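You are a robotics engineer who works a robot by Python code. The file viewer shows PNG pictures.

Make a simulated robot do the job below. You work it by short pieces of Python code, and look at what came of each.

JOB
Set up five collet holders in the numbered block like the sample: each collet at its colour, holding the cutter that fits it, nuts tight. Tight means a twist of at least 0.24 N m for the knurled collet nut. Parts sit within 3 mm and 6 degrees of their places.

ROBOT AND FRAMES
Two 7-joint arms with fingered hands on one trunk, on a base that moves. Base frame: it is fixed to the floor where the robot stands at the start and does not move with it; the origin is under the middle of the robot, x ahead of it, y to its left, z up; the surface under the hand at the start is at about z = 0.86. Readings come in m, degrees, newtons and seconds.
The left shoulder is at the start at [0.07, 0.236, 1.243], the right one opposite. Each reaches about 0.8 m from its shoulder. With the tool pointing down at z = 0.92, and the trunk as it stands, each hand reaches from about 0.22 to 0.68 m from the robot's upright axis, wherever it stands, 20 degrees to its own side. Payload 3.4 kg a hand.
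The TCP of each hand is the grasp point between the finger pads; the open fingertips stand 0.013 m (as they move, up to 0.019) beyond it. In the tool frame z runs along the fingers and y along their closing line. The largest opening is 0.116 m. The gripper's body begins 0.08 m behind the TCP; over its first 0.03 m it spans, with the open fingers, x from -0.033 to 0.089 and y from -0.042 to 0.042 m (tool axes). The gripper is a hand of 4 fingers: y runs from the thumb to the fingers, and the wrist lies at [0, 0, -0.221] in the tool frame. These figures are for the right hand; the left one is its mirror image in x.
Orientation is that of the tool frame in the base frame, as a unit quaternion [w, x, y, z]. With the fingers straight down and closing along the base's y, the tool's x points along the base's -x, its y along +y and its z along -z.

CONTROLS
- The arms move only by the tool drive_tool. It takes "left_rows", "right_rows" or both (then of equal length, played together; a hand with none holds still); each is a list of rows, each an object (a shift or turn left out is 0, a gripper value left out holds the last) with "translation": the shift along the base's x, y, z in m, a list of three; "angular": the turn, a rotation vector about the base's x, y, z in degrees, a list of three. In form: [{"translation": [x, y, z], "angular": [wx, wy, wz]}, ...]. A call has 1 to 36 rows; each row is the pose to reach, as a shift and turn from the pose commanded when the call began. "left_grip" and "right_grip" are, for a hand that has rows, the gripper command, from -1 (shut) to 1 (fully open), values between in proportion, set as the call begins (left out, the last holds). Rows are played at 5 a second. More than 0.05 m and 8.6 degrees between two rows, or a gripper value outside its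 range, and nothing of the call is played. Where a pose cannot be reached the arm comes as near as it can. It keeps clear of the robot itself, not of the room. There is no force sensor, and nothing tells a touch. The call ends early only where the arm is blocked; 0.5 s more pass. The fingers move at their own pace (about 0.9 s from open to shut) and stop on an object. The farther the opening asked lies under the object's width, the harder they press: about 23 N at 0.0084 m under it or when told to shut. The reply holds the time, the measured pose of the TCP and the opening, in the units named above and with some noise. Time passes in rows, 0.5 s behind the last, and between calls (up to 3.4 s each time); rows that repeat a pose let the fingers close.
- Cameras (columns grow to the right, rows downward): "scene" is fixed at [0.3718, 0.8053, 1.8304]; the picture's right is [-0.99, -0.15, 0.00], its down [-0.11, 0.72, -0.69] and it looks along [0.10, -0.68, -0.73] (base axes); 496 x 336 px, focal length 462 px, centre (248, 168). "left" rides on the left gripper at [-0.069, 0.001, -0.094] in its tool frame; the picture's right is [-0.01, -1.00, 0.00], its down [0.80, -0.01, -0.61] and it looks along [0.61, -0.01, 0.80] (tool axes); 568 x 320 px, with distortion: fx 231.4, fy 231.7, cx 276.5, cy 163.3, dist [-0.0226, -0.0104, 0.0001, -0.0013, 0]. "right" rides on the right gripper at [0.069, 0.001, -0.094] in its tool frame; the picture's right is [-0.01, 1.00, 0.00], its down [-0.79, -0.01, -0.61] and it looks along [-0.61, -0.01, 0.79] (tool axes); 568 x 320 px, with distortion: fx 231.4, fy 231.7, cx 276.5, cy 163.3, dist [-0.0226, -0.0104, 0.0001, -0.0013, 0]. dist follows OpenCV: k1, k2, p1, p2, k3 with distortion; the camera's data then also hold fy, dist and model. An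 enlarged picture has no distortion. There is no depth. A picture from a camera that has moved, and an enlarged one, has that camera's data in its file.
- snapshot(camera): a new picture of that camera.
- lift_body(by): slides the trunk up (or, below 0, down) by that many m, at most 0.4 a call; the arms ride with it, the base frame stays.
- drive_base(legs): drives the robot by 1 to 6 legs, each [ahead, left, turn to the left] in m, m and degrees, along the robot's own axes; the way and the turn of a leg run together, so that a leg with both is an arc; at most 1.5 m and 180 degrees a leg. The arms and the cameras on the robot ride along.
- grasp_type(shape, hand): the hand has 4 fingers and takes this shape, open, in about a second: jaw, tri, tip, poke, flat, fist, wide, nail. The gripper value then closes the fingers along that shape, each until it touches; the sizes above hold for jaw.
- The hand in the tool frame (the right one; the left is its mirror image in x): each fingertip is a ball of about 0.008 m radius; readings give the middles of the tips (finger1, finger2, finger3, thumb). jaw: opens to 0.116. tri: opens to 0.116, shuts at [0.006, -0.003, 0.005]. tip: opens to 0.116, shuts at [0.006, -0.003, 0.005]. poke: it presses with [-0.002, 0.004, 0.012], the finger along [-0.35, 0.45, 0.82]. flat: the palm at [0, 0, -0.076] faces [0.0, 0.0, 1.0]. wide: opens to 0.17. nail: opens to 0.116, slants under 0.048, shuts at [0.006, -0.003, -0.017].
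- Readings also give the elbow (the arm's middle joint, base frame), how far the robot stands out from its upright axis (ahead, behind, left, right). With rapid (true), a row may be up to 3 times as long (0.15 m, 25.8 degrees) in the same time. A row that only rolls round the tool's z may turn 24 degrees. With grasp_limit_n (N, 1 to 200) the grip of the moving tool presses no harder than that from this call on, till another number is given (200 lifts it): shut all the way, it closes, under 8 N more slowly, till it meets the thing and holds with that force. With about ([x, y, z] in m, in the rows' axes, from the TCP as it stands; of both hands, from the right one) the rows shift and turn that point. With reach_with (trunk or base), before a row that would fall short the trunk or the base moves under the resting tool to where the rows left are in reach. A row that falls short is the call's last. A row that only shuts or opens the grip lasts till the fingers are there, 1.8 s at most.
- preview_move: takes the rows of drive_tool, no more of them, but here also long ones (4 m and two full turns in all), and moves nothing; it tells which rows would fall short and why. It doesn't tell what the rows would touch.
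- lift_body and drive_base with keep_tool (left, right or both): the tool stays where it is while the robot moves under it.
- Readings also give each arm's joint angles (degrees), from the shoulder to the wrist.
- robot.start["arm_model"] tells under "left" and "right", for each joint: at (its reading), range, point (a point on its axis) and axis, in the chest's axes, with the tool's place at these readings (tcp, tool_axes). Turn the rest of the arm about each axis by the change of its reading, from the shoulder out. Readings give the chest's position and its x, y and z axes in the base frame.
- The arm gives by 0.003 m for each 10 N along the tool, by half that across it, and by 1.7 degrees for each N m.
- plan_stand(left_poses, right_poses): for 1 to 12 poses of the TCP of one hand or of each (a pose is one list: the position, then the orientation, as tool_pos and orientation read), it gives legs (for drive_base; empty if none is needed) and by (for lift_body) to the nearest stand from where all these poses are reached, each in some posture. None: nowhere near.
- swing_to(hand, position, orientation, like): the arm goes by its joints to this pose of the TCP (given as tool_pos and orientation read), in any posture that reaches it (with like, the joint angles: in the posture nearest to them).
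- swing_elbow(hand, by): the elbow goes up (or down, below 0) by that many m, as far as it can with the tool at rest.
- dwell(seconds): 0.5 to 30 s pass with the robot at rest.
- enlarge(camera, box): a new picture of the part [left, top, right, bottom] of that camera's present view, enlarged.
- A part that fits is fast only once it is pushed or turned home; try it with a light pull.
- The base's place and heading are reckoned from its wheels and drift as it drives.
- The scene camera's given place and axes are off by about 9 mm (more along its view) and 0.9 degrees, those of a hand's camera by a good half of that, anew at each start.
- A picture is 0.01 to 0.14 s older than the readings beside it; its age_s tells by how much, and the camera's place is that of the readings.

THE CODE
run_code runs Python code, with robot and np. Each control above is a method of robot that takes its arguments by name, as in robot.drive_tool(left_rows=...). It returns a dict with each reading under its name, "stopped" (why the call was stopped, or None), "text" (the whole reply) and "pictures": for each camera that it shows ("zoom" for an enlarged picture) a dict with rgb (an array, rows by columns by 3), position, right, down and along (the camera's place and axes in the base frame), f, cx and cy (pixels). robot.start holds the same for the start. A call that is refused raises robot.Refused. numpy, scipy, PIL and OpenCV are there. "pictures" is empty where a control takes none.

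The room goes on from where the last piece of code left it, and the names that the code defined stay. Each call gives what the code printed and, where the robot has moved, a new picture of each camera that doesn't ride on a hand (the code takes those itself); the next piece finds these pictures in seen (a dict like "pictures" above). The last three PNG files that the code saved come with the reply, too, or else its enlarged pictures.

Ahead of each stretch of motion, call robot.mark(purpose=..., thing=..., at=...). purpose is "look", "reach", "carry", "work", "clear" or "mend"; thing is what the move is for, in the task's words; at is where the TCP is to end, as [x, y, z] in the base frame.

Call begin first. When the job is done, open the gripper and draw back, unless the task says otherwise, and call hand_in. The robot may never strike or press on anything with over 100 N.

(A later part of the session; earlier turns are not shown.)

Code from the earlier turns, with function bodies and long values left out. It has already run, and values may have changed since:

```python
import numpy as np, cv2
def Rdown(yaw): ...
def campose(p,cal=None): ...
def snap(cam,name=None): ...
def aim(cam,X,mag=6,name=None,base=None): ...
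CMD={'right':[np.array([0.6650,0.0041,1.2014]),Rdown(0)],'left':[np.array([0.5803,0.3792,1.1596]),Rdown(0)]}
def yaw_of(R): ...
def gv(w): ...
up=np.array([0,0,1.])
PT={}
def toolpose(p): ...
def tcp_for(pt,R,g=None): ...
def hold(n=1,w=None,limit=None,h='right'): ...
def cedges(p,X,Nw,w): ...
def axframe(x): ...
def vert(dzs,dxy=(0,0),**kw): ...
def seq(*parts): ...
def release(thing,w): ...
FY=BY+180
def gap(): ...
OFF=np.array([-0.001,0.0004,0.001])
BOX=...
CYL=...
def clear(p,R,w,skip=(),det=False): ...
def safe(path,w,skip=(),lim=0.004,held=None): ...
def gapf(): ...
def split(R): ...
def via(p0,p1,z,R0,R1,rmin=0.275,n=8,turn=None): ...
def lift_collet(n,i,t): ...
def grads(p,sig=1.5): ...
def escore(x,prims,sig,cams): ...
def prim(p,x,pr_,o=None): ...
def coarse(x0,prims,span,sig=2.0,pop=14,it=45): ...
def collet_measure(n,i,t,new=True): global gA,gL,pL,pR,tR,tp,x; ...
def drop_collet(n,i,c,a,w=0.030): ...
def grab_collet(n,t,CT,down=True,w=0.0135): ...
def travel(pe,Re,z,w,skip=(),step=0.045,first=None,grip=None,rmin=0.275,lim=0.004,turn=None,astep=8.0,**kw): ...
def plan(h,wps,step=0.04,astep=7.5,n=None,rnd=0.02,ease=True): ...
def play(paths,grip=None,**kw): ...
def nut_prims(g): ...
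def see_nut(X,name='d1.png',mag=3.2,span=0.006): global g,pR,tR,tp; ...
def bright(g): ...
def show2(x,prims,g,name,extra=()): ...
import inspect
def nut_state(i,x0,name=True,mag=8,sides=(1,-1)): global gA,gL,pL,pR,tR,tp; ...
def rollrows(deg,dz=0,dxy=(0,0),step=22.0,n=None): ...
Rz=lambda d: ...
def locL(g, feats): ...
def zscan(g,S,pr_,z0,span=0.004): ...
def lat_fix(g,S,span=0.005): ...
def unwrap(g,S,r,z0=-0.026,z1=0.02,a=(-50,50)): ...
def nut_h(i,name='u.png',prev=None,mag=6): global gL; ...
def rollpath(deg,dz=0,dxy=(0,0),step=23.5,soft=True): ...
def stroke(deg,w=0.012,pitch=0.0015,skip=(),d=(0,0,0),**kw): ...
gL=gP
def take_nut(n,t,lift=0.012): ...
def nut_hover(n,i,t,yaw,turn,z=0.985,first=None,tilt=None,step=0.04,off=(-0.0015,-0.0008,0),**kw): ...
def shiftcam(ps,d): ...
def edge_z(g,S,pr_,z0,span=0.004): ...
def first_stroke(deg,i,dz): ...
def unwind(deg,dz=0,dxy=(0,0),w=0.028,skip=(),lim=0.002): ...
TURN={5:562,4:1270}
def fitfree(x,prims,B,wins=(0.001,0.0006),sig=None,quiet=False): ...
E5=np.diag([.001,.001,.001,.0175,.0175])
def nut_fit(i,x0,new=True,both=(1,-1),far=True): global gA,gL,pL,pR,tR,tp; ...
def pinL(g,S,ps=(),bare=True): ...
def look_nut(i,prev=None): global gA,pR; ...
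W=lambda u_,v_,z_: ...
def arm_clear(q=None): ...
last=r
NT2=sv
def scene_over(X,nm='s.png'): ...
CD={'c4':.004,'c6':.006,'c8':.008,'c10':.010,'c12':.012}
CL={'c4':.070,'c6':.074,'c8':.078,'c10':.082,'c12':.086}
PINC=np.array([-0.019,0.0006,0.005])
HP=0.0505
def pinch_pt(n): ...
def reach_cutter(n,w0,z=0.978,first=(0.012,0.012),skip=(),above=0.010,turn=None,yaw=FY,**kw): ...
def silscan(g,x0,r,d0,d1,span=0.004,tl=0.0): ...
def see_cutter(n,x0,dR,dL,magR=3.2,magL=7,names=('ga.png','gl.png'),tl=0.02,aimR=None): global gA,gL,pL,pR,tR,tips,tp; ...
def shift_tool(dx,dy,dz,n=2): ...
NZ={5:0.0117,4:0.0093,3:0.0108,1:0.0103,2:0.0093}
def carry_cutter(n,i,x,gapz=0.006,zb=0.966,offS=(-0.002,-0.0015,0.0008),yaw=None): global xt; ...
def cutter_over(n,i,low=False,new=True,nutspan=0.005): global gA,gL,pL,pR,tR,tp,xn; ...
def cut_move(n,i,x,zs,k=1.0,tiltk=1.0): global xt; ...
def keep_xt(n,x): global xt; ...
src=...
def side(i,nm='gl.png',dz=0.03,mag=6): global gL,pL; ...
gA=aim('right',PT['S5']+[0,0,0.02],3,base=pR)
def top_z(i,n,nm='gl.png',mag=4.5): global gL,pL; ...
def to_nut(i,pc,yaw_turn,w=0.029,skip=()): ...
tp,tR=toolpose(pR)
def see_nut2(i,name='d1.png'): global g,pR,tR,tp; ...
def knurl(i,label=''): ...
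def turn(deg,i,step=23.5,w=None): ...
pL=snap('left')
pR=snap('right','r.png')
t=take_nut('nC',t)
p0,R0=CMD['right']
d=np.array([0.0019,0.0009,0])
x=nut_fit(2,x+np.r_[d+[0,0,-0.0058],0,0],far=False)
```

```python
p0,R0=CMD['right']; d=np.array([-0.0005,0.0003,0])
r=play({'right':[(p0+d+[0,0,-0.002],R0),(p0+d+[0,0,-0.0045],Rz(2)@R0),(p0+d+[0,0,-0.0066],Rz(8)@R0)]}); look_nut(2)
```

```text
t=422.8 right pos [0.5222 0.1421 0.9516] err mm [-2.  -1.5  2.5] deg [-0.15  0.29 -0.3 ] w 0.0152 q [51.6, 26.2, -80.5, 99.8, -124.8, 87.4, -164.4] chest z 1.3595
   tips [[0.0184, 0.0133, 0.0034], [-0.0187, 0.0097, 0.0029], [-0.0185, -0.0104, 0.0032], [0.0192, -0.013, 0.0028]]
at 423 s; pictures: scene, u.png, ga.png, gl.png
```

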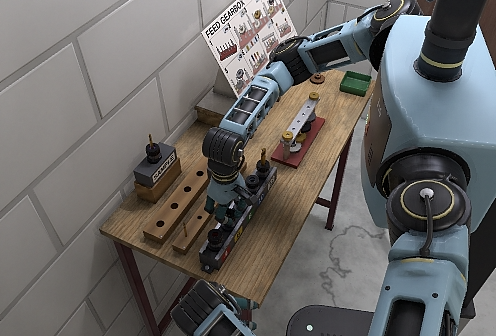

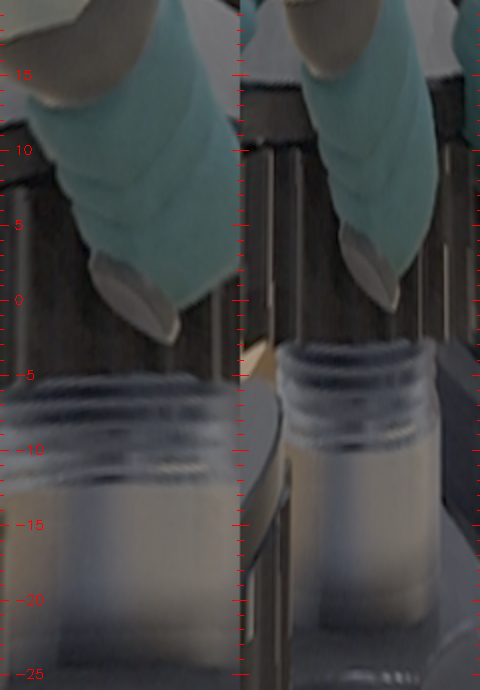

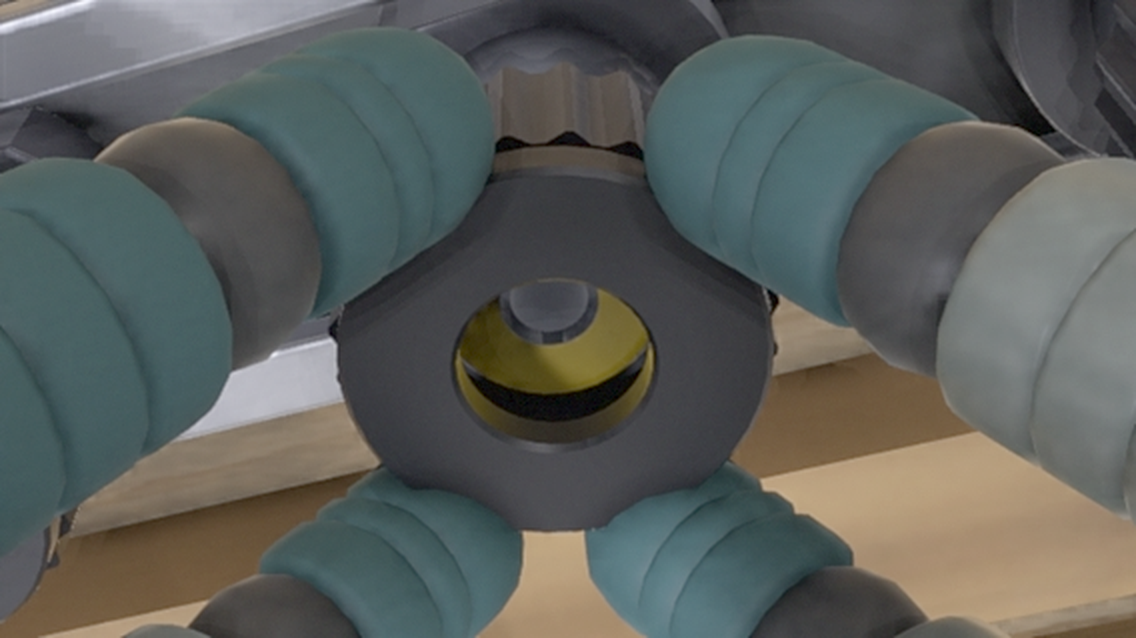

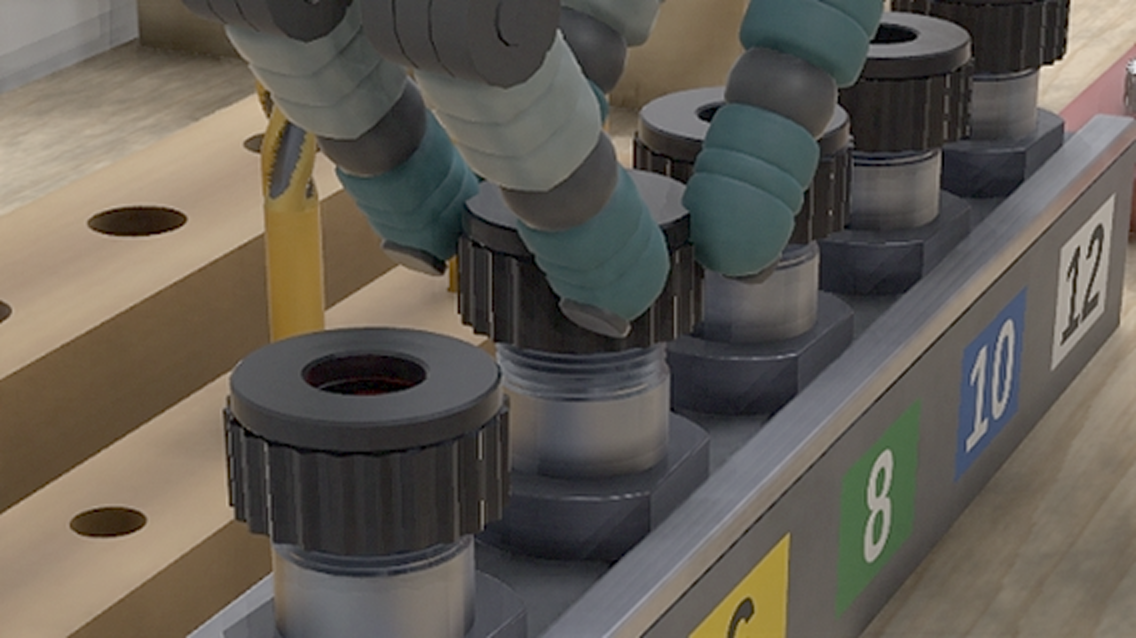

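```python
print(last["right joints allow a turn about the tool's z of"])
gP=gL; r=first_stroke(348,2,-0.0008); TURN[2]=348; nut_h(2,prev=gP)
r=unwind(345,dz=0.0,dxy=(-0.0004,0.0002),skip=('S2',)); t=see_nut(PT['S2']+[0,0,0.013],span=0.003); print(last["right joints allow a turn about the tool's z of"])
```

```text
[360.0, -10.0]
clearance (0.009699999999999999, 'S1', array([0.524, 0.144, 0.949])) rows 16
t=426.7 right pos [0.5236 0.1412 0.9499] err mm [-0.6 -2.4  1.6] deg [ 0.13  0.09 -0.01] w 0.0153 q [29.3, 17.5, -55.0, 99.7, -145.6, 101.8, 168.9] chest z 1.3593
   tips [[0.0184, 0.0133, 0.0034], [-0.0187, 0.0097, 0.0029], [-0.019, -0.0109, 0.0024], [0.0192, -0.013, 0.0028]]
clearance (0.004200000000000001, 'S1', array([0.524, 0.144, 0.948])) rows 17
t=431.3 right pos [0.5232 0.1416 0.9495] err mm [-0.6 -2.2  1.2] deg [0.15 0.07 0.02] w 0.0275 q [74.0, 25.0, -105.8, 100.0, -109.3, 70.8, -152.7] chest z 1.3591
   tips [[0.0185, 0.0214, 0.0053], [-0.019, 0.022, 0.0057], [-0.0193, -0.0216, 0.0048], [0.0183, -0.0218, 0.0051]]
top [0.5219 0.1423 0.9513] tilt deg [-0. -0.] res mm [(-0.05, 26), (0.02, 26), (-0.05, 20), (0.03, 17)]
in tool [ 0.28 -0.19 -0.93] seen-cmd [-0.0015 -0.0014  0.0021]
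[360.0, -20.0]
at 431 s; pictures: scene, u.png, d1.png
```

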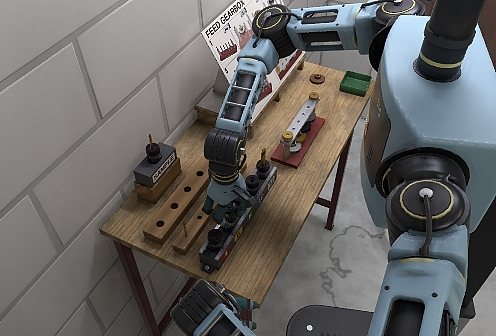

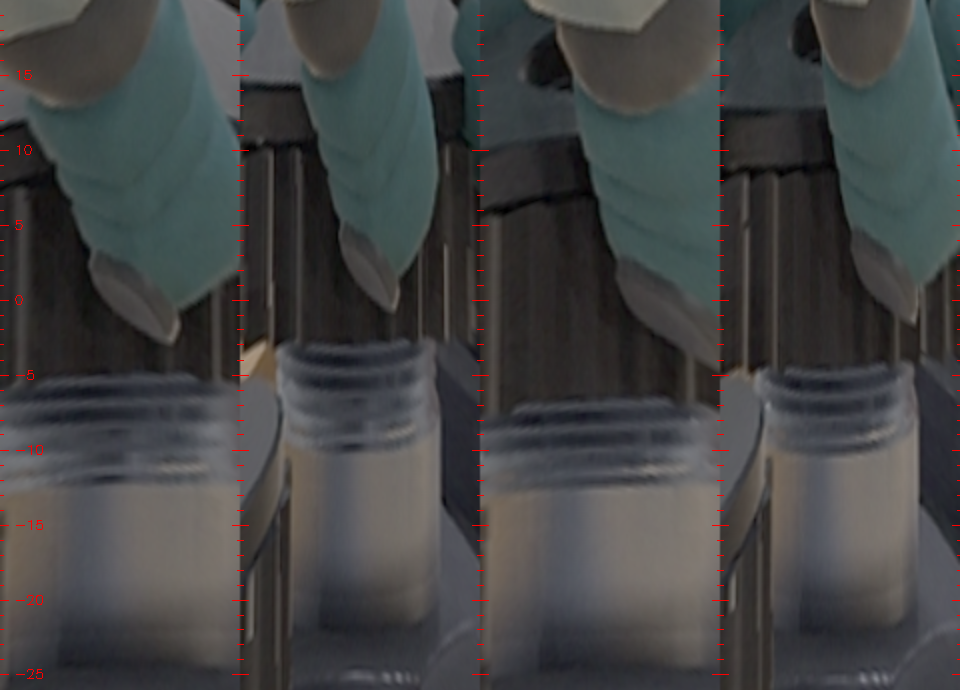

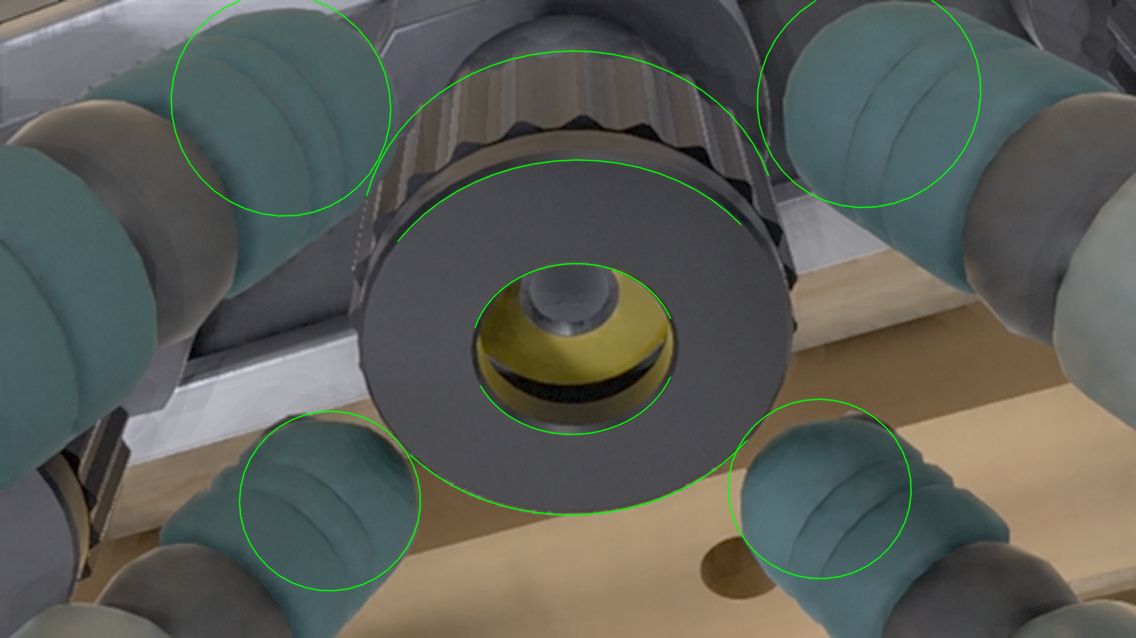

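```python
r=stroke(340,skip=('S2',),d=(-0.0002,-0.0003,-0.0003))
r=unwind(349,dz=0.0003,skip=('S2',))
r=stroke(349,skip=('S2',))
r=unwind(349,dz=0.0005,skip=('S2',))
r=stroke(349,skip=('S2',)); TURN[2]+=340+698
gP=gL; look_nut(2,gP); print(TURN,CMD['right'][0],yaw_of(CMD['right'][1]))
```

```text
clearance (0.0091, 'S1', array([0.524, 0.143, 0.947])) rows 18
t=435.9 right pos [0.5225 0.1421 0.949 ] err mm [-1.1 -1.4  2.5] deg [ 0.02  0.11 -0.49] w 0.0108 q [31.2, 18.8, -57.4, 99.5, -143.5, 100.4, 166.0] chest z 1.358
   tips [[0.0202, 0.0141, 0.0052], [-0.019, 0.0129, 0.0033], [-0.0195, -0.0137, 0.005], [0.0184, -0.0136, 0.0049]]
clearance (0.0037, 'S1', array([0.524, 0.143, 0.947])) rows 17
t=440.6 right pos [0.5211 0.1411 0.9487] err mm [-2.5 -2.4  1.9] deg [0.   0.   0.12] w 0.0299 q [75.2, 24.6, -107.6, 99.8, -108.6, 69.5, -161.6] chest z 1.3599
   tips [[0.0193, 0.0227, 0.0034], [-0.019, 0.0219, 0.0036], [-0.0184, -0.0217, 0.0044], [0.0175, -0.0216, 0.0044]]
clearance (0.008400000000000001, 'S1', array([0.524, 0.143, 0.946])) rows 18
t=445.4 right pos [0.5231 0.1409 0.9467] err mm [-0.5 -2.6  1.3] deg [ 0.13  0.1  -0.61] w 0.017 q [31.4, 19.1, -58.0, 99.4, -143.2, 99.7, 166.5] chest z 1.36
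   tips [[0.0192, 0.0126, 0.0029], [-0.0195, 0.008, 0.0015], [-0.0195, -0.008, 0.0023], [0.0193, -0.0129, 0.0033]]
clearance (0.0032, 'S1', array([0.524, 0.143, 0.945])) rows 17
t=450.0 right pos [0.5217 0.1425 0.9468] err mm [-1.9 -1.   0.9] deg [-0.11  0.03 -0.02] w 0.0254 q [75.3, 24.2, -107.9, 99.6, -108.5, 69.4, -161.1] chest z 1.36
   tips [[0.0185, 0.0181, 0.0028], [-0.0191, 0.0132, 0.0023], [-0.0189, -0.0138, 0.0022], [0.0191, -0.0173, 0.0033]]
clearance (0.0078, 'S1', array([0.524, 0.143, 0.945])) rows 18
t=454.7 right pos [0.5228 0.1407 0.9471] err mm [-0.8 -2.8  2.7] deg [ 0.02  0.11 -0.36] w 0.0117 q [32.0, 19.4, -58.5, 99.3, -142.4, 99.4, 166.6] chest z 1.359
   tips [[0.0182, 0.0149, 0.0031], [-0.0188, 0.0131, 0.0041], [-0.0183, -0.0109, 0.0038], [0.0184, -0.0136, 0.0045]]
{5: 1557, 4: 1270, 1: 935, 3: 855, 2: 1386} [0.5236 0.1435 0.9444] -16.99999999999997
at 455 s; pictures: scene, u.png, ga.png, gl.png
```

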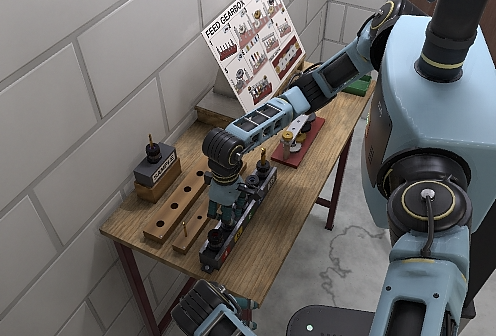

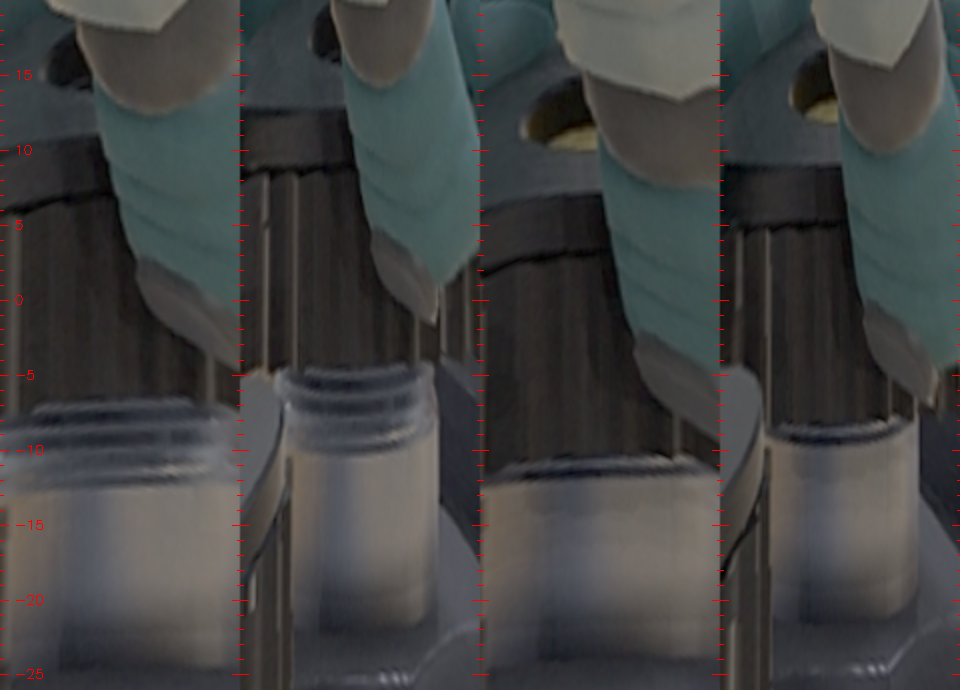

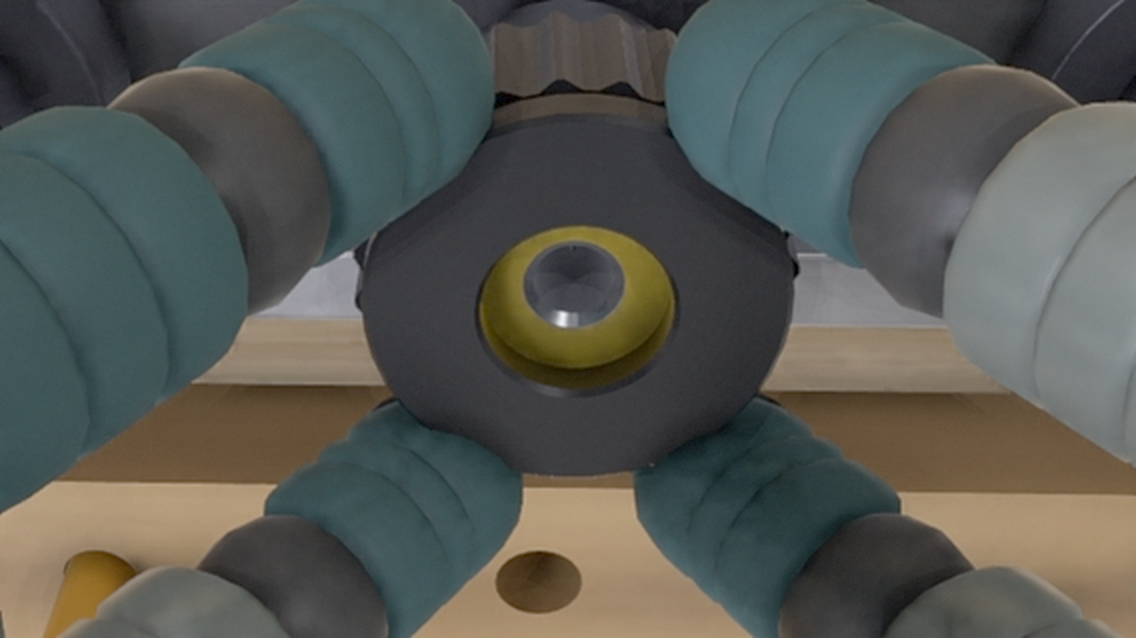

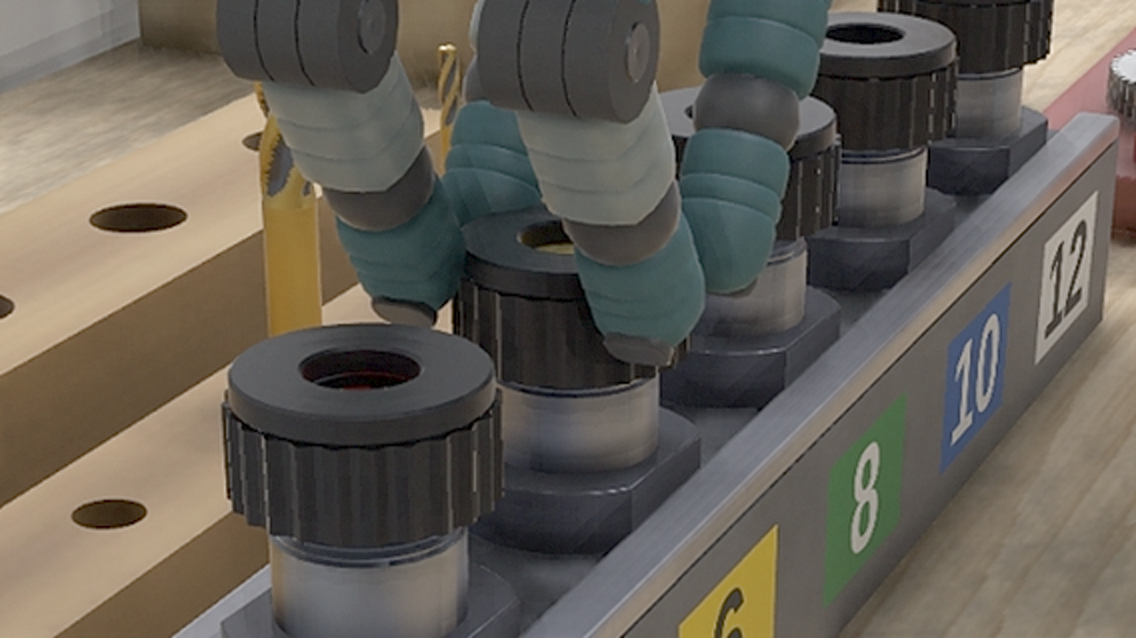

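```python
CYL['S2']=(CYL['S2'][0],CYL['S2'][1],0.018,0.9468); NZ[2]=0.0089
release('collet nut',0.032); print(gapf(),gap())
def reach_cutter(n,w0,z=0.978,first=(0.014,0.007),skip=(),above=0.009,turn=None,yaw=FY,wo=0.012,**kw):
    OFF[:]=[-0.0015,-0.0018,0.001]; Rp=Rdown(yaw); pg=tcp_for(pinch_pt(n),Rp,PINC+[0.0008,0,0]); w=CD[n]+wo
    robot.mark(purpose='reach',thing='%d mm cutter'%round(CD[n]*1000),at=pg.tolist())
    p0,R0=CMD['right']; zt=PT[n][2]+0.022
    parts=[([(p0+[0,0,first[0]],None)],dict(step=first[1],ease=False))]
    up_=[([p0[0],p0[1],z],None)] if z>p0[2]+first[0]+0.002 else []
    parts.append((up_+via(p0,pg,z,R0,Rp,turn=turn)+[(np.r_[pg[:2],min(zt,z-0.004)],Rp)],dict(step=0.035,rnd=0.015,astep=8.4,ease=False)))
    parts.append(([(pg+[0,0,above],Rp)],dict(step=0.016)))
    path=seq(*parts); safe(path,max(w,w0),('table',n)+skip,**kw); print('own',min(clear(p+OFF,R,w,[k for k in list(BOX)+list(CYL) if k!=n]) for p,R in path))
    k=int(np.ceil(first[0]/first[1]))
    if w0>w+0.002:
        play({'right':path[:k+1]}); path=path[k+1:]
    return play({'right':path},{'right':gv(w)})
```

```text
t=455.9 right pos [0.5227 0.1422 0.9451] err mm [-0.9 -1.3  0.7] deg [ 0.1  -0.13 -0.25] w 0.0322 q [31.9, 19.6, -58.8, 99.4, -142.6, 99.1, 166.5] chest z 1.3592
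   tips [[0.0191, 0.0244, 0.006], [-0.0192, 0.024, 0.0047], [-0.0186, -0.0237, 0.004], [0.0197, -0.0233, 0.0048]]
31.7 31.7
at 456 s; pictures: scene
```

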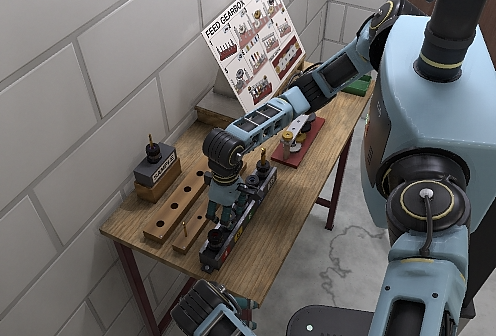

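```python
r=reach_cutter('c8',0.026,skip=('S2',),wo=0.018,turn=178,z=0.982,lim=0.003)
x,t=see_cutter('c8',np.r_[PT['c8'],0,0],(0.028,0.054),(0.036,0.056))
```

```text
clearance (0.013, 'S3', array([0.524, 0.143, 0.947])) rows 30
own 0.008415680248279756
t=462.8 right pos [ 0.5608 -0.0744  0.9289] err mm [ 0.5 -2.7  1.1] deg [ 0.23 -0.04 -0.07] w 0.0257 q [46.4, 56.2, -72.9, 99.8, -116.8, 74.4, -27.7] chest z 1.358
   tips [[0.0193, 0.0216, 0.0048], [-0.0186, 0.0211, 0.0049], [-0.0183, -0.0211, 0.005], [0.0184, -0.021, 0.0049]]
right offset -0.5 slope deg 0.0
left offset 1.3 slope deg -0.6
k [ 0.21 -0.09  0.12  0.08] res [(-0.07, 20), (-0.33, 20), (-0.02, 20), (-0.02, 20)]
axis at pinch, in tool [-17.5   -0.1    4.99] depth 19.5 tilt [-0.5  0.3] seen-cmd [-1.2 -2.2 -0.1]
at 463 s; pictures: scene, ga.png, gl.png
```

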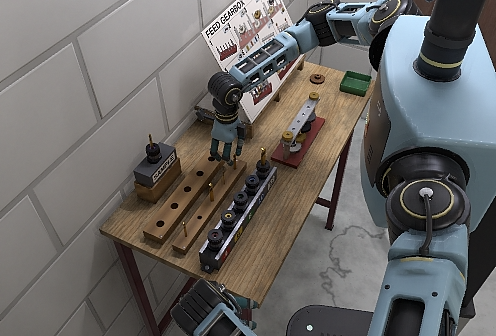

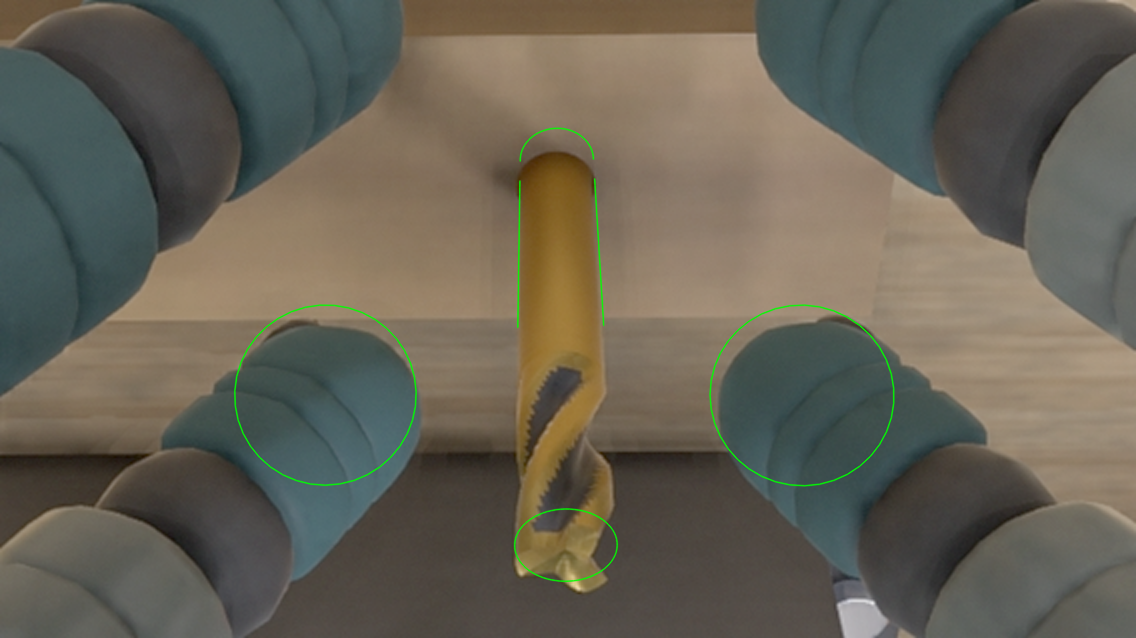

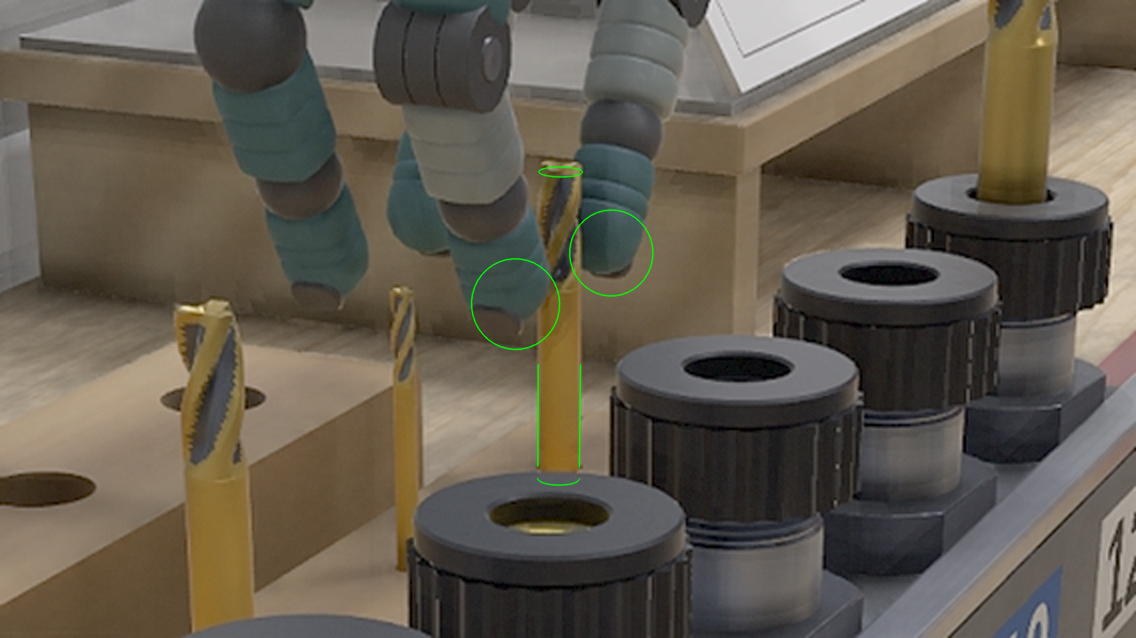

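```python
r=shift_tool(0.1,-0.7,-9.5)
x,t=see_cutter('c8',x,(0.031,0.054),(0.044,0.056),tl=0,magL=9)
```

```text
t=463.6 right pos [ 0.5602 -0.0721  0.9205] err mm [-0.4 -1.   2.2] deg [ 0.32 -0.17  0.05] w 0.0257 q [45.9, 55.3, -73.3, 98.6, -117.4, 73.5, -27.8] chest z 1.358
   tips [[0.0193, 0.0216, 0.0048], [-0.0186, 0.0211, 0.0049], [-0.0183, -0.0211, 0.005], [0.0184, -0.021, 0.0049]]
right offset 0.1 slope deg 0.0
left offset 0.1 slope deg 0.0
k [-0.06 -0.11 -0.1  -0.11] res [(-0.07, 20), (-0.34, 20), (-0.12, 20), (-0.1, 19)]
axis at pinch, in tool [-16.99   1.74   4.97] depth 27.2 tilt [-0.6  0.1] seen-cmd [-1.2 -1.1  1.8]
at 464 s; pictures: scene, ga.png, gl.png
```

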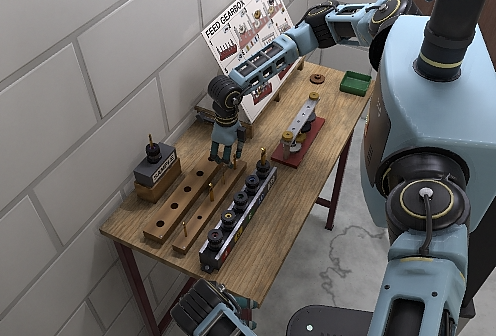

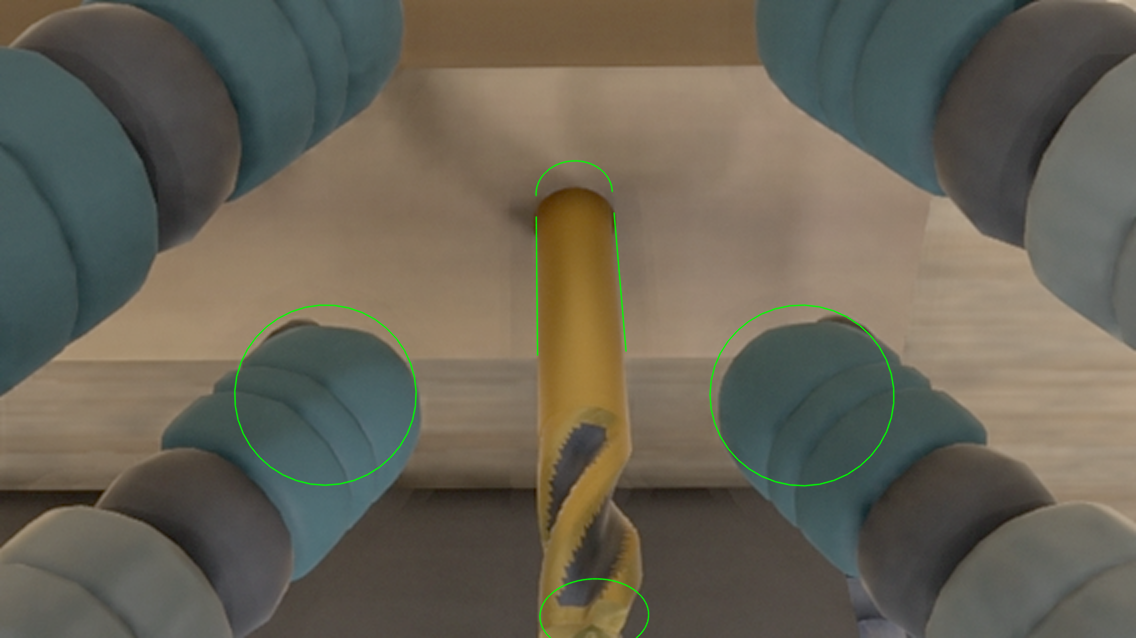

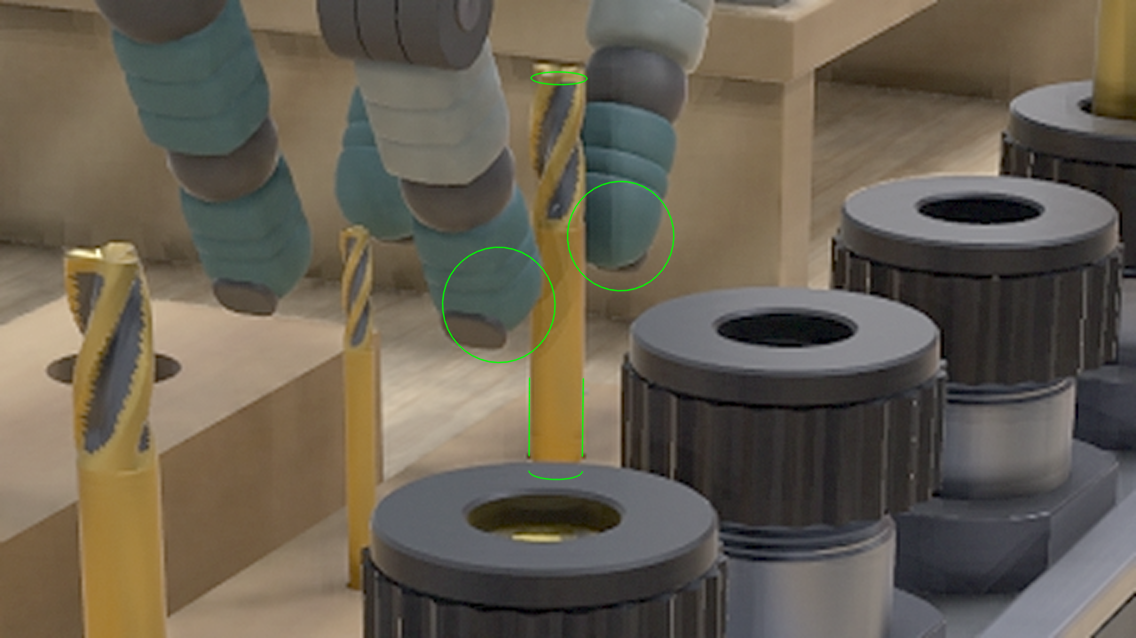

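```python
def pinch_test(n,x,w,dxy=(0,0),dR=None,dL=None,magL=9):
    r=hold(2,w=w); print(gapf(),gap())
    robot.mark(purpose='carry',thing='%d mm cutter'%round(CD[n]*1000),at=(CMD['right'][0]+[0,0,0.012]).tolist())
    r=vert([0.004,0.012],dxy=dxy); print(gapf(),gap()); L=CL[n]
    return see_cutter(n,x+np.r_[0,0,0.012,0,0],dR or (L-0.041,L-0.014),dL or (L-0.031,L-0.012),tl=0.04,magL=magL)
x,t=pinch_test('c8',x,0.0015,dxy=(-0.0002,-0.0007))
```

```text
t=465.5 right pos [ 0.56   -0.0739  0.9204] err mm [-0.6 -2.8  2.1] deg [ 0.21 -0.15  0.05] w 0.0015 q [45.8, 55.3, -73.3, 98.5, -117.5, 73.4, -27.8] chest z 1.358
   tips [[0.0183, 0.0037, 0.0038], [-0.0189, 0.0078, 0.0044], [-0.0194, -0.0106, 0.0036], [0.0185, -0.0062, 0.0027]]
2.4 -6.1
t=466.5 right pos [ 0.559  -0.0752  0.9301] err mm [-1.4 -3.4 -0.2] deg [ 0.19 -0.26  0.05] w 0.0015 q [46.4, 56.6, -72.7, 100.3, -116.7, 74.5, -27.7] chest z 1.358
   tips [[0.0183, 0.0037, 0.0038], [-0.0189, 0.0074, 0.0054], [-0.0194, -0.0106, 0.0036], [0.0185, -0.0062, 0.0027]]
2.0 -6.1
right offset -0.3 slope deg 0.6
left offset -0.5 slope deg -0.0
k [0.24 0.14 0.19 0.17] res [(-0.28, 20), (-0.27, 20), (-0.08, 20), (-0.17, 17)]
axis at pinch, in tool [-16.96  -0.37   4.99] depth 28.8 tilt [-0.3 -0.3] seen-cmd [-2.1 -2.1  0.2]
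at 466 s; pictures: scene, ga.png, gl.png
```

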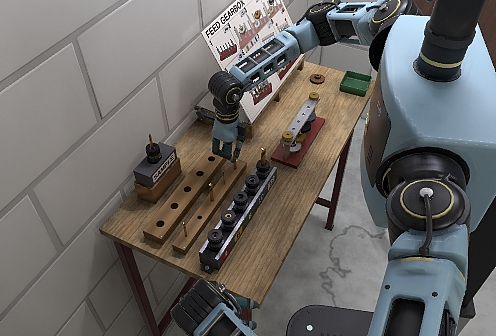

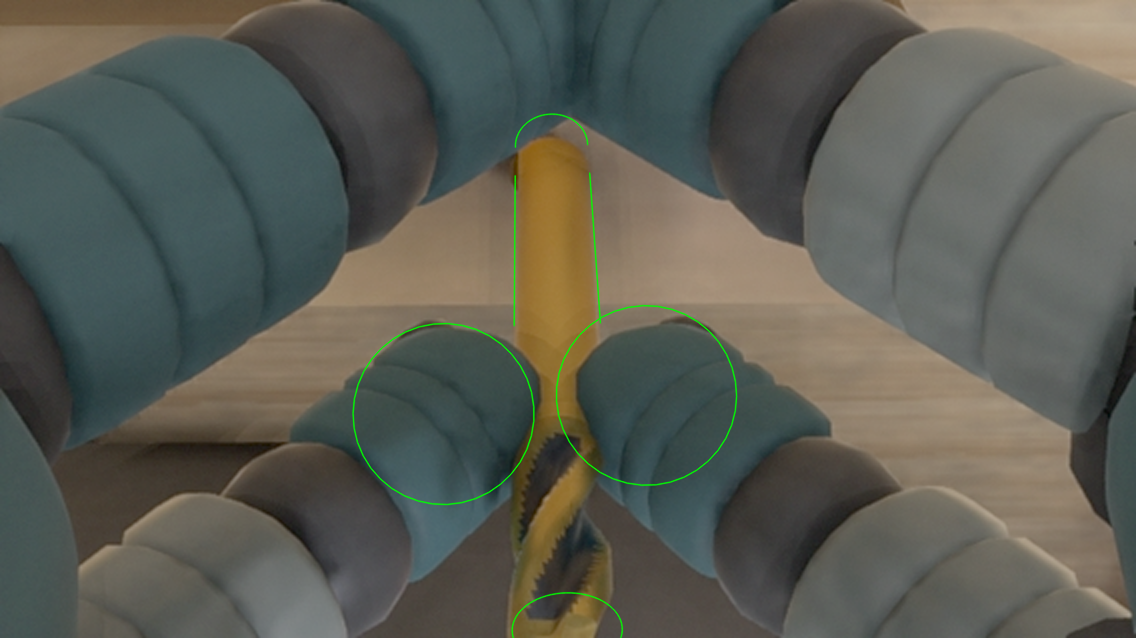

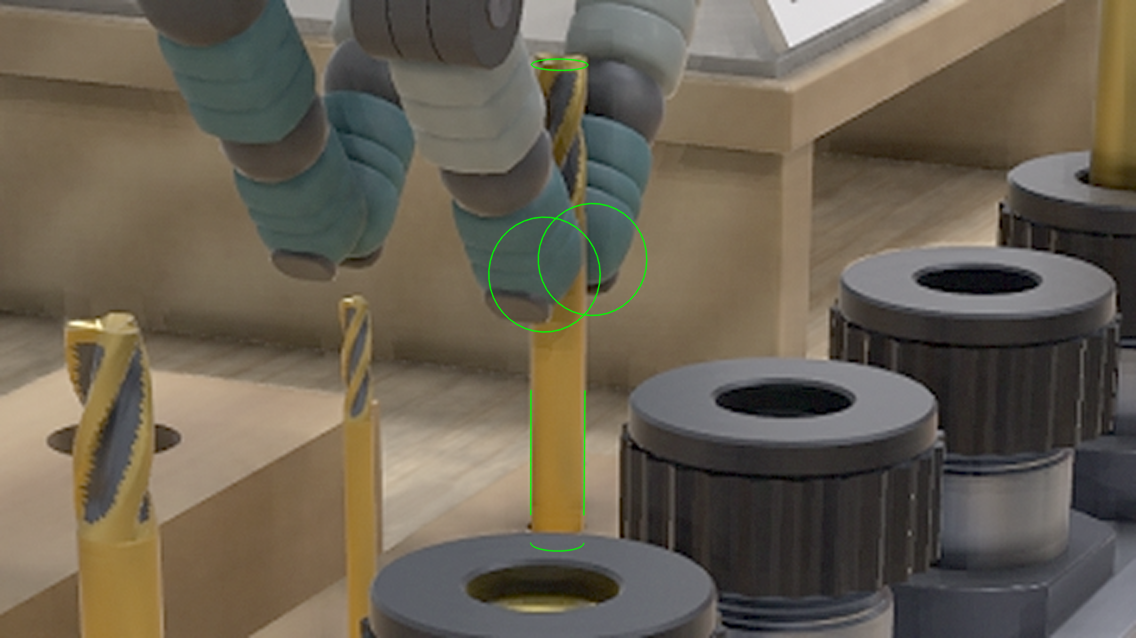

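```python
carry_cutter('c8',3,x,gapz=0.0045,offS=(-0.0018,-0.001,0.0005)); print(gapf())
src=inspect.getsource(cutter_over).replace("pr=[(gA,('arc',.0003,.0078,-100,100)),(gA,('arc',.0004,.0169,80,140)),(gA,('arc',.0004,.0169,220,280)),(gA,('arc',.004,.017,-60,60))]","pr=[(gA,q) for q in NPR]"); exec(src)
NPR=[('arc',.0004,.0169,115,158),('arc',.0004,.0169,202,245)]
x=cutter_over('c8',3)
```

```text
clearance (0.0288, 'c4', array([ 0.56 , -0.072,  0.933])) rows 14
t=469.6 right pos [0.518  0.0764 1.0085] err mm [-0.7 -0.3  1.8] deg [-0.04 -0.23 -0.07] w 0.0015 q [52.9, 40.2, -73.6, 114.2, -119.0, 93.0, -2.2] chest z 1.358
   tips [[0.0183, 0.0037, 0.0038], [-0.0189, 0.0074, 0.0054], [-0.0194, -0.0106, 0.0036], [0.0185, -0.0062, 0.0027]]
2.0
Traceback (most recent call last):
  File "code201", line 2, in <module>
    src=inspect.getsource(cutter_over).replace("pr=[(gA,('arc',.0003,.0078,-100,100)),(gA,('arc',.0004,.0169,80,140)),(gA,('arc',.0004,.0169,220,280)),(gA,('arc',.004,.017,-60,60))]","pr=[(gA,q) for q in NPR]"); exec(src)
        ~~~~~~~~~~~~~~~~~^^^^^^^^^^^^^
OSError: could not get source code
at 470 s; pictures: scene
```

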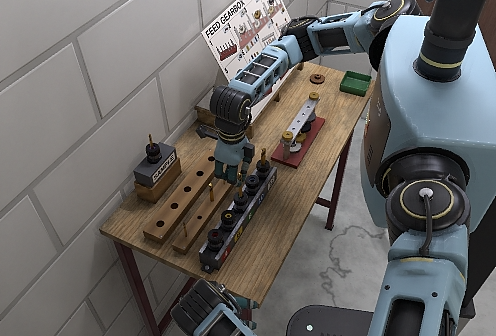

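```python
def cutter_over(n,i,new=True,nutspan=0.005):
    """fit nut and held cutter in the same pictures"""
    global pR,pL,gA,gL,tp,tR,xn
    S=PT['S%d'%i]; N=S+[0,0,NZ[i]]; r_=CD[n]/2
    if new:
        pR=snap('right'); pL=snap('left'); gA=aim('right',N+[0,0,0.014],4.2,base=pR); gL=aim('left',N+[0,0,0.016],6,base=pL)
    for p in (pL,gL,pR,gA): p.pop('fix',None)
    tp,tR=toolpose(pR); xn=np.r_[N,0,0]
    pr=[(gA,q) for q in NPR]
    sc=lambda h:sum(np.mean(cedges(g_,*prim(g_,h,q),0.0003)[2]**.5) for g_,q in pr)
    h=max((xn+[u_,v_,0,0,0] for u_ in np.arange(-nutspan,nutspan,.0005) for v_ in np.arange(-nutspan,nutspan,.0005)),key=sc)
    h=fitfree(h,pr,E5[:2],wins=(.0007,.0005)); shiftcam([gA,pR],np.r_[h[:2]-N[:2],0]); dR=np.r_[h[:2]-N[:2],0]
    pl=[(gL,('arc',0,.0078,-110,110)),(gL,('arc',.0004,.0169,-80,80)),(gL,('arc',.004,.017,-70,70)),(gL,('arc',.0004,.0169,100,150)),(gL,('arc',.0004,.0169,210,260)),(gL,('sil',.006,.015,.018,.018,1)),(gL,('sil',.006,.012,.018,.018,-1))]
    o=campose(gL)[0]; e=np.cross(up,N-o); e/=np.linalg.norm(e)
    best=max(((sum(np.median(cedges(g_,*prim(g_,xn+np.r_[e*u_+up*v_,0,0],q),0.0003)[2])**.5 for g_,q in pl),u_,v_) for u_ in np.arange(-.004,.0041,.0004) for v_ in np.arange(-.0024,.0025,.0004)))
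    h=fitfree(xn+np.r_[e*best[1]+up*best[2],0,0],pl,[np.r_[e*.001,0,0],E5[2]],wins=(.0006,.0005)); shiftcam([gL,pL],h[:3]-N); print('shifts R',(dR*1000).round(1),'L',((h[:3]-N)*1000).round(1))
    b=tp-dR+tR@xt[0]; c=tp-dR+tR@xt[1]; a=(c-b)/np.linalg.norm(c-b); x=np.r_[c,a[:2]/a[2]]; L=CL[n]
    vis=max(0.003,N[2]-b[2]+0.004); dRr=(L-HP+0.011,L-max(vis,VISR)); dLl=(L-HP+0.017,L-vis)
    A=[];bb=[]
    for g,dd in ((gA,dRr),(gL,dLl)):
        d,k,e=silscan(g,x,r_,*dd,tl=0.06); A.append(e[:2]); bb.append([d+k*(dd[0]+dd[1])/2,k])
    s=np.linalg.solve(np.array(A),np.array(bb)); x[:2]+=s[:,0]; x[3:]+=s[:,1]
    pr_=[(g,('sil',*dd,r_,r_,s_)) for g,dd in ((gA,dRr),(gL,dLl)) for s_ in (1,-1)]
    x=fitfree(x,pr_,E5[[0,1,3,4]],wins=(0.0005,0.0004),sig=np.array([2,2,2,2])); c,a=axframe(x)
    b=c-a*L; m=c-a*(c[2]-S[2]-0.004)/a[2]
    print('bottom-rim',((b-S)*1000).round(2),'axis at mouth',((m-S)*1000)[:2].round(2),'tilt',np.degrees(x[3:]).round(2),'pinch in tool',(tR.T@(c-a*(L-HP)+dR-tp)*1000).round(1),'seen-cmd',((tp-dR-CMD['right'][0])*1000).round(1))
    show2(x,pr_,gA,'ga.png',[prim(gA,xn,q)[0] for _,q in pr]+[prim(gA,xn,('arc',0,.0078,0,360))[0]]); show2(x,pr_,gL,'gl.png',[prim(gL,xn,q)[0] for _,q in pl]+[prim(gL,x,('arc',L,r_,-90,90))[0]])
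    return x
NPR=[('arc',.0004,.0169,118,158),('arc',.0004,.0169,202,242)]; VISR=0.014
x=cutter_over('c8',3)
```

```text
k [-0.16 -0.47] res [(-0.0, 5), (0.01, 5)]
k [-0.01 -0.02] res [(0.11, 40), (-0.12, 32), (-0.02, 28), (-0.07, 10), (-0.03, 10), (-0.25, 20), (-0.05, 20)]
shifts R [-0.7  0.5  0. ] L [0.8 0.  0.8]
k [ 0.13  0.22 -0.02  0.28] res [(-0.02, 20), (-0.25, 20), (0.02, 19), (0.03, 20)]
bottom-rim [-0.89  1.68 15.78] axis at mouth [-1.06  1.8 ] tilt [ 0.86 -0.59] pinch in tool [-18.   -0.2   3.7] seen-cmd [-0.8 -0.1  1. ]
at 470 s; pictures: ga.png, gl.png
```

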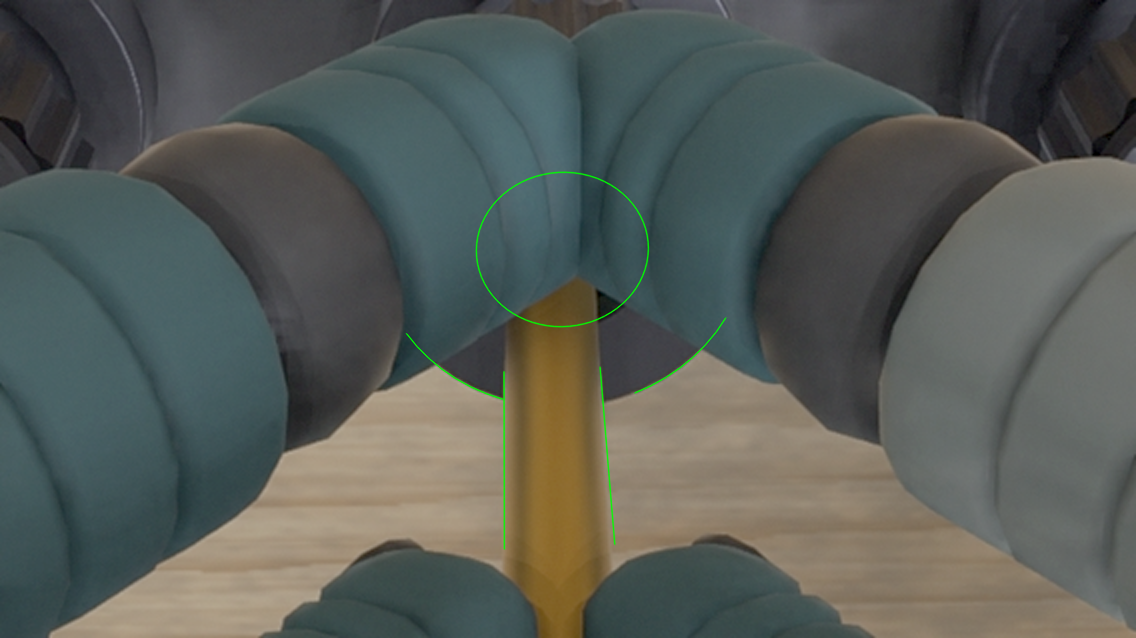

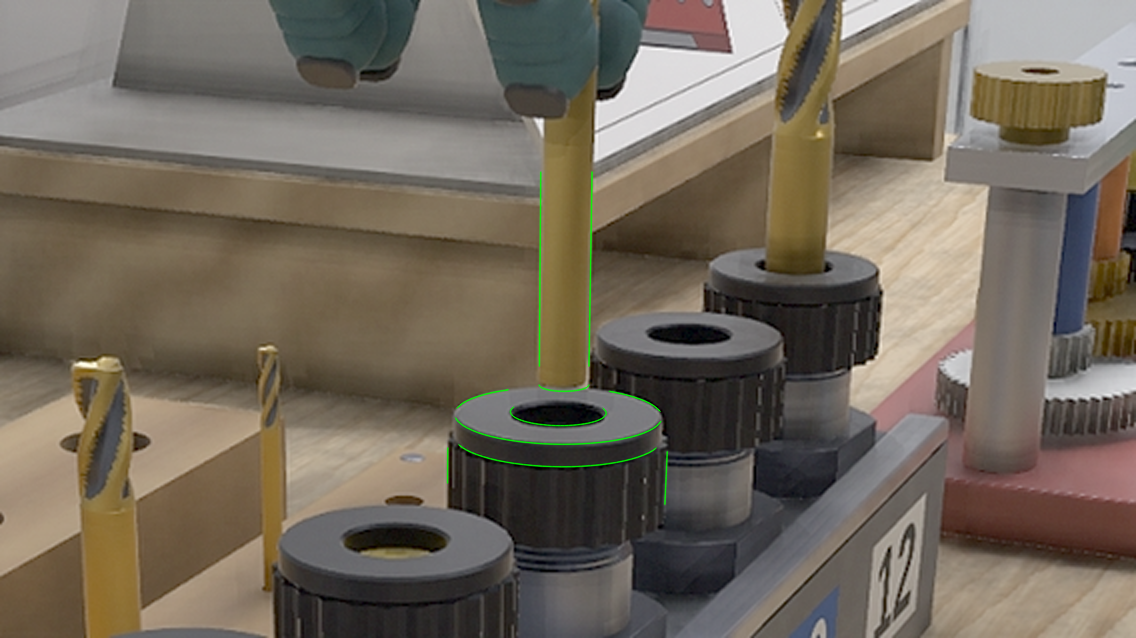

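```python
x[2]+=0.0006; keep_xt('c8',x)
r=cut_move('c8',3,x,(0.014,0.0095,0.006),k=0.9,tiltk=0.5)
NPR=[('arc',.0004,.0169,105,158),('arc',.0004,.0169,202,255)]; VISR=0.008
x=cutter_over('c8',3)
```

```text
t=470.5 right pos [0.5186 0.0738 0.9976] err mm [-0.5 -1.7  1.1] deg [-0.    0.02 -0.07] w 0.0015 q [52.2, 40.1, -74.5, 113.4, -120.5, 91.9, -2.4] chest z 1.3582
   tips [[0.0183, 0.0037, 0.0038], [-0.0189, 0.0074, 0.0054], [-0.0194, -0.0106, 0.0036], [0.0185, -0.0062, 0.0027]]
k [0.31 0.08] res [(0.01, 8), (0.0, 9)]
k [-0.25 -0.03] res [(0.15, 35), (-0.14, 31), (-0.05, 28), (-0.09, 10), (-0.07, 10), (-0.2, 18), (-0.04, 20)]
shifts R [-0.2  0.6  0. ] L [0.9 0.  0.8]
k [ 0.23 -0.19  0.1  -0.25] res [(-0.07, 20), (-0.04, 20), (-0.03, 20), (-0.01, 19)]
bottom-rim [ 0.61 -0.1   6.45] axis at mouth [ 0.64 -0.13] tilt [-0.74  0.76] pinch in tool [-19.3  -0.6   3.1] seen-cmd [ 0.  -0.2  1.4]
at 471 s; pictures: scene, ga.png, gl.png
```

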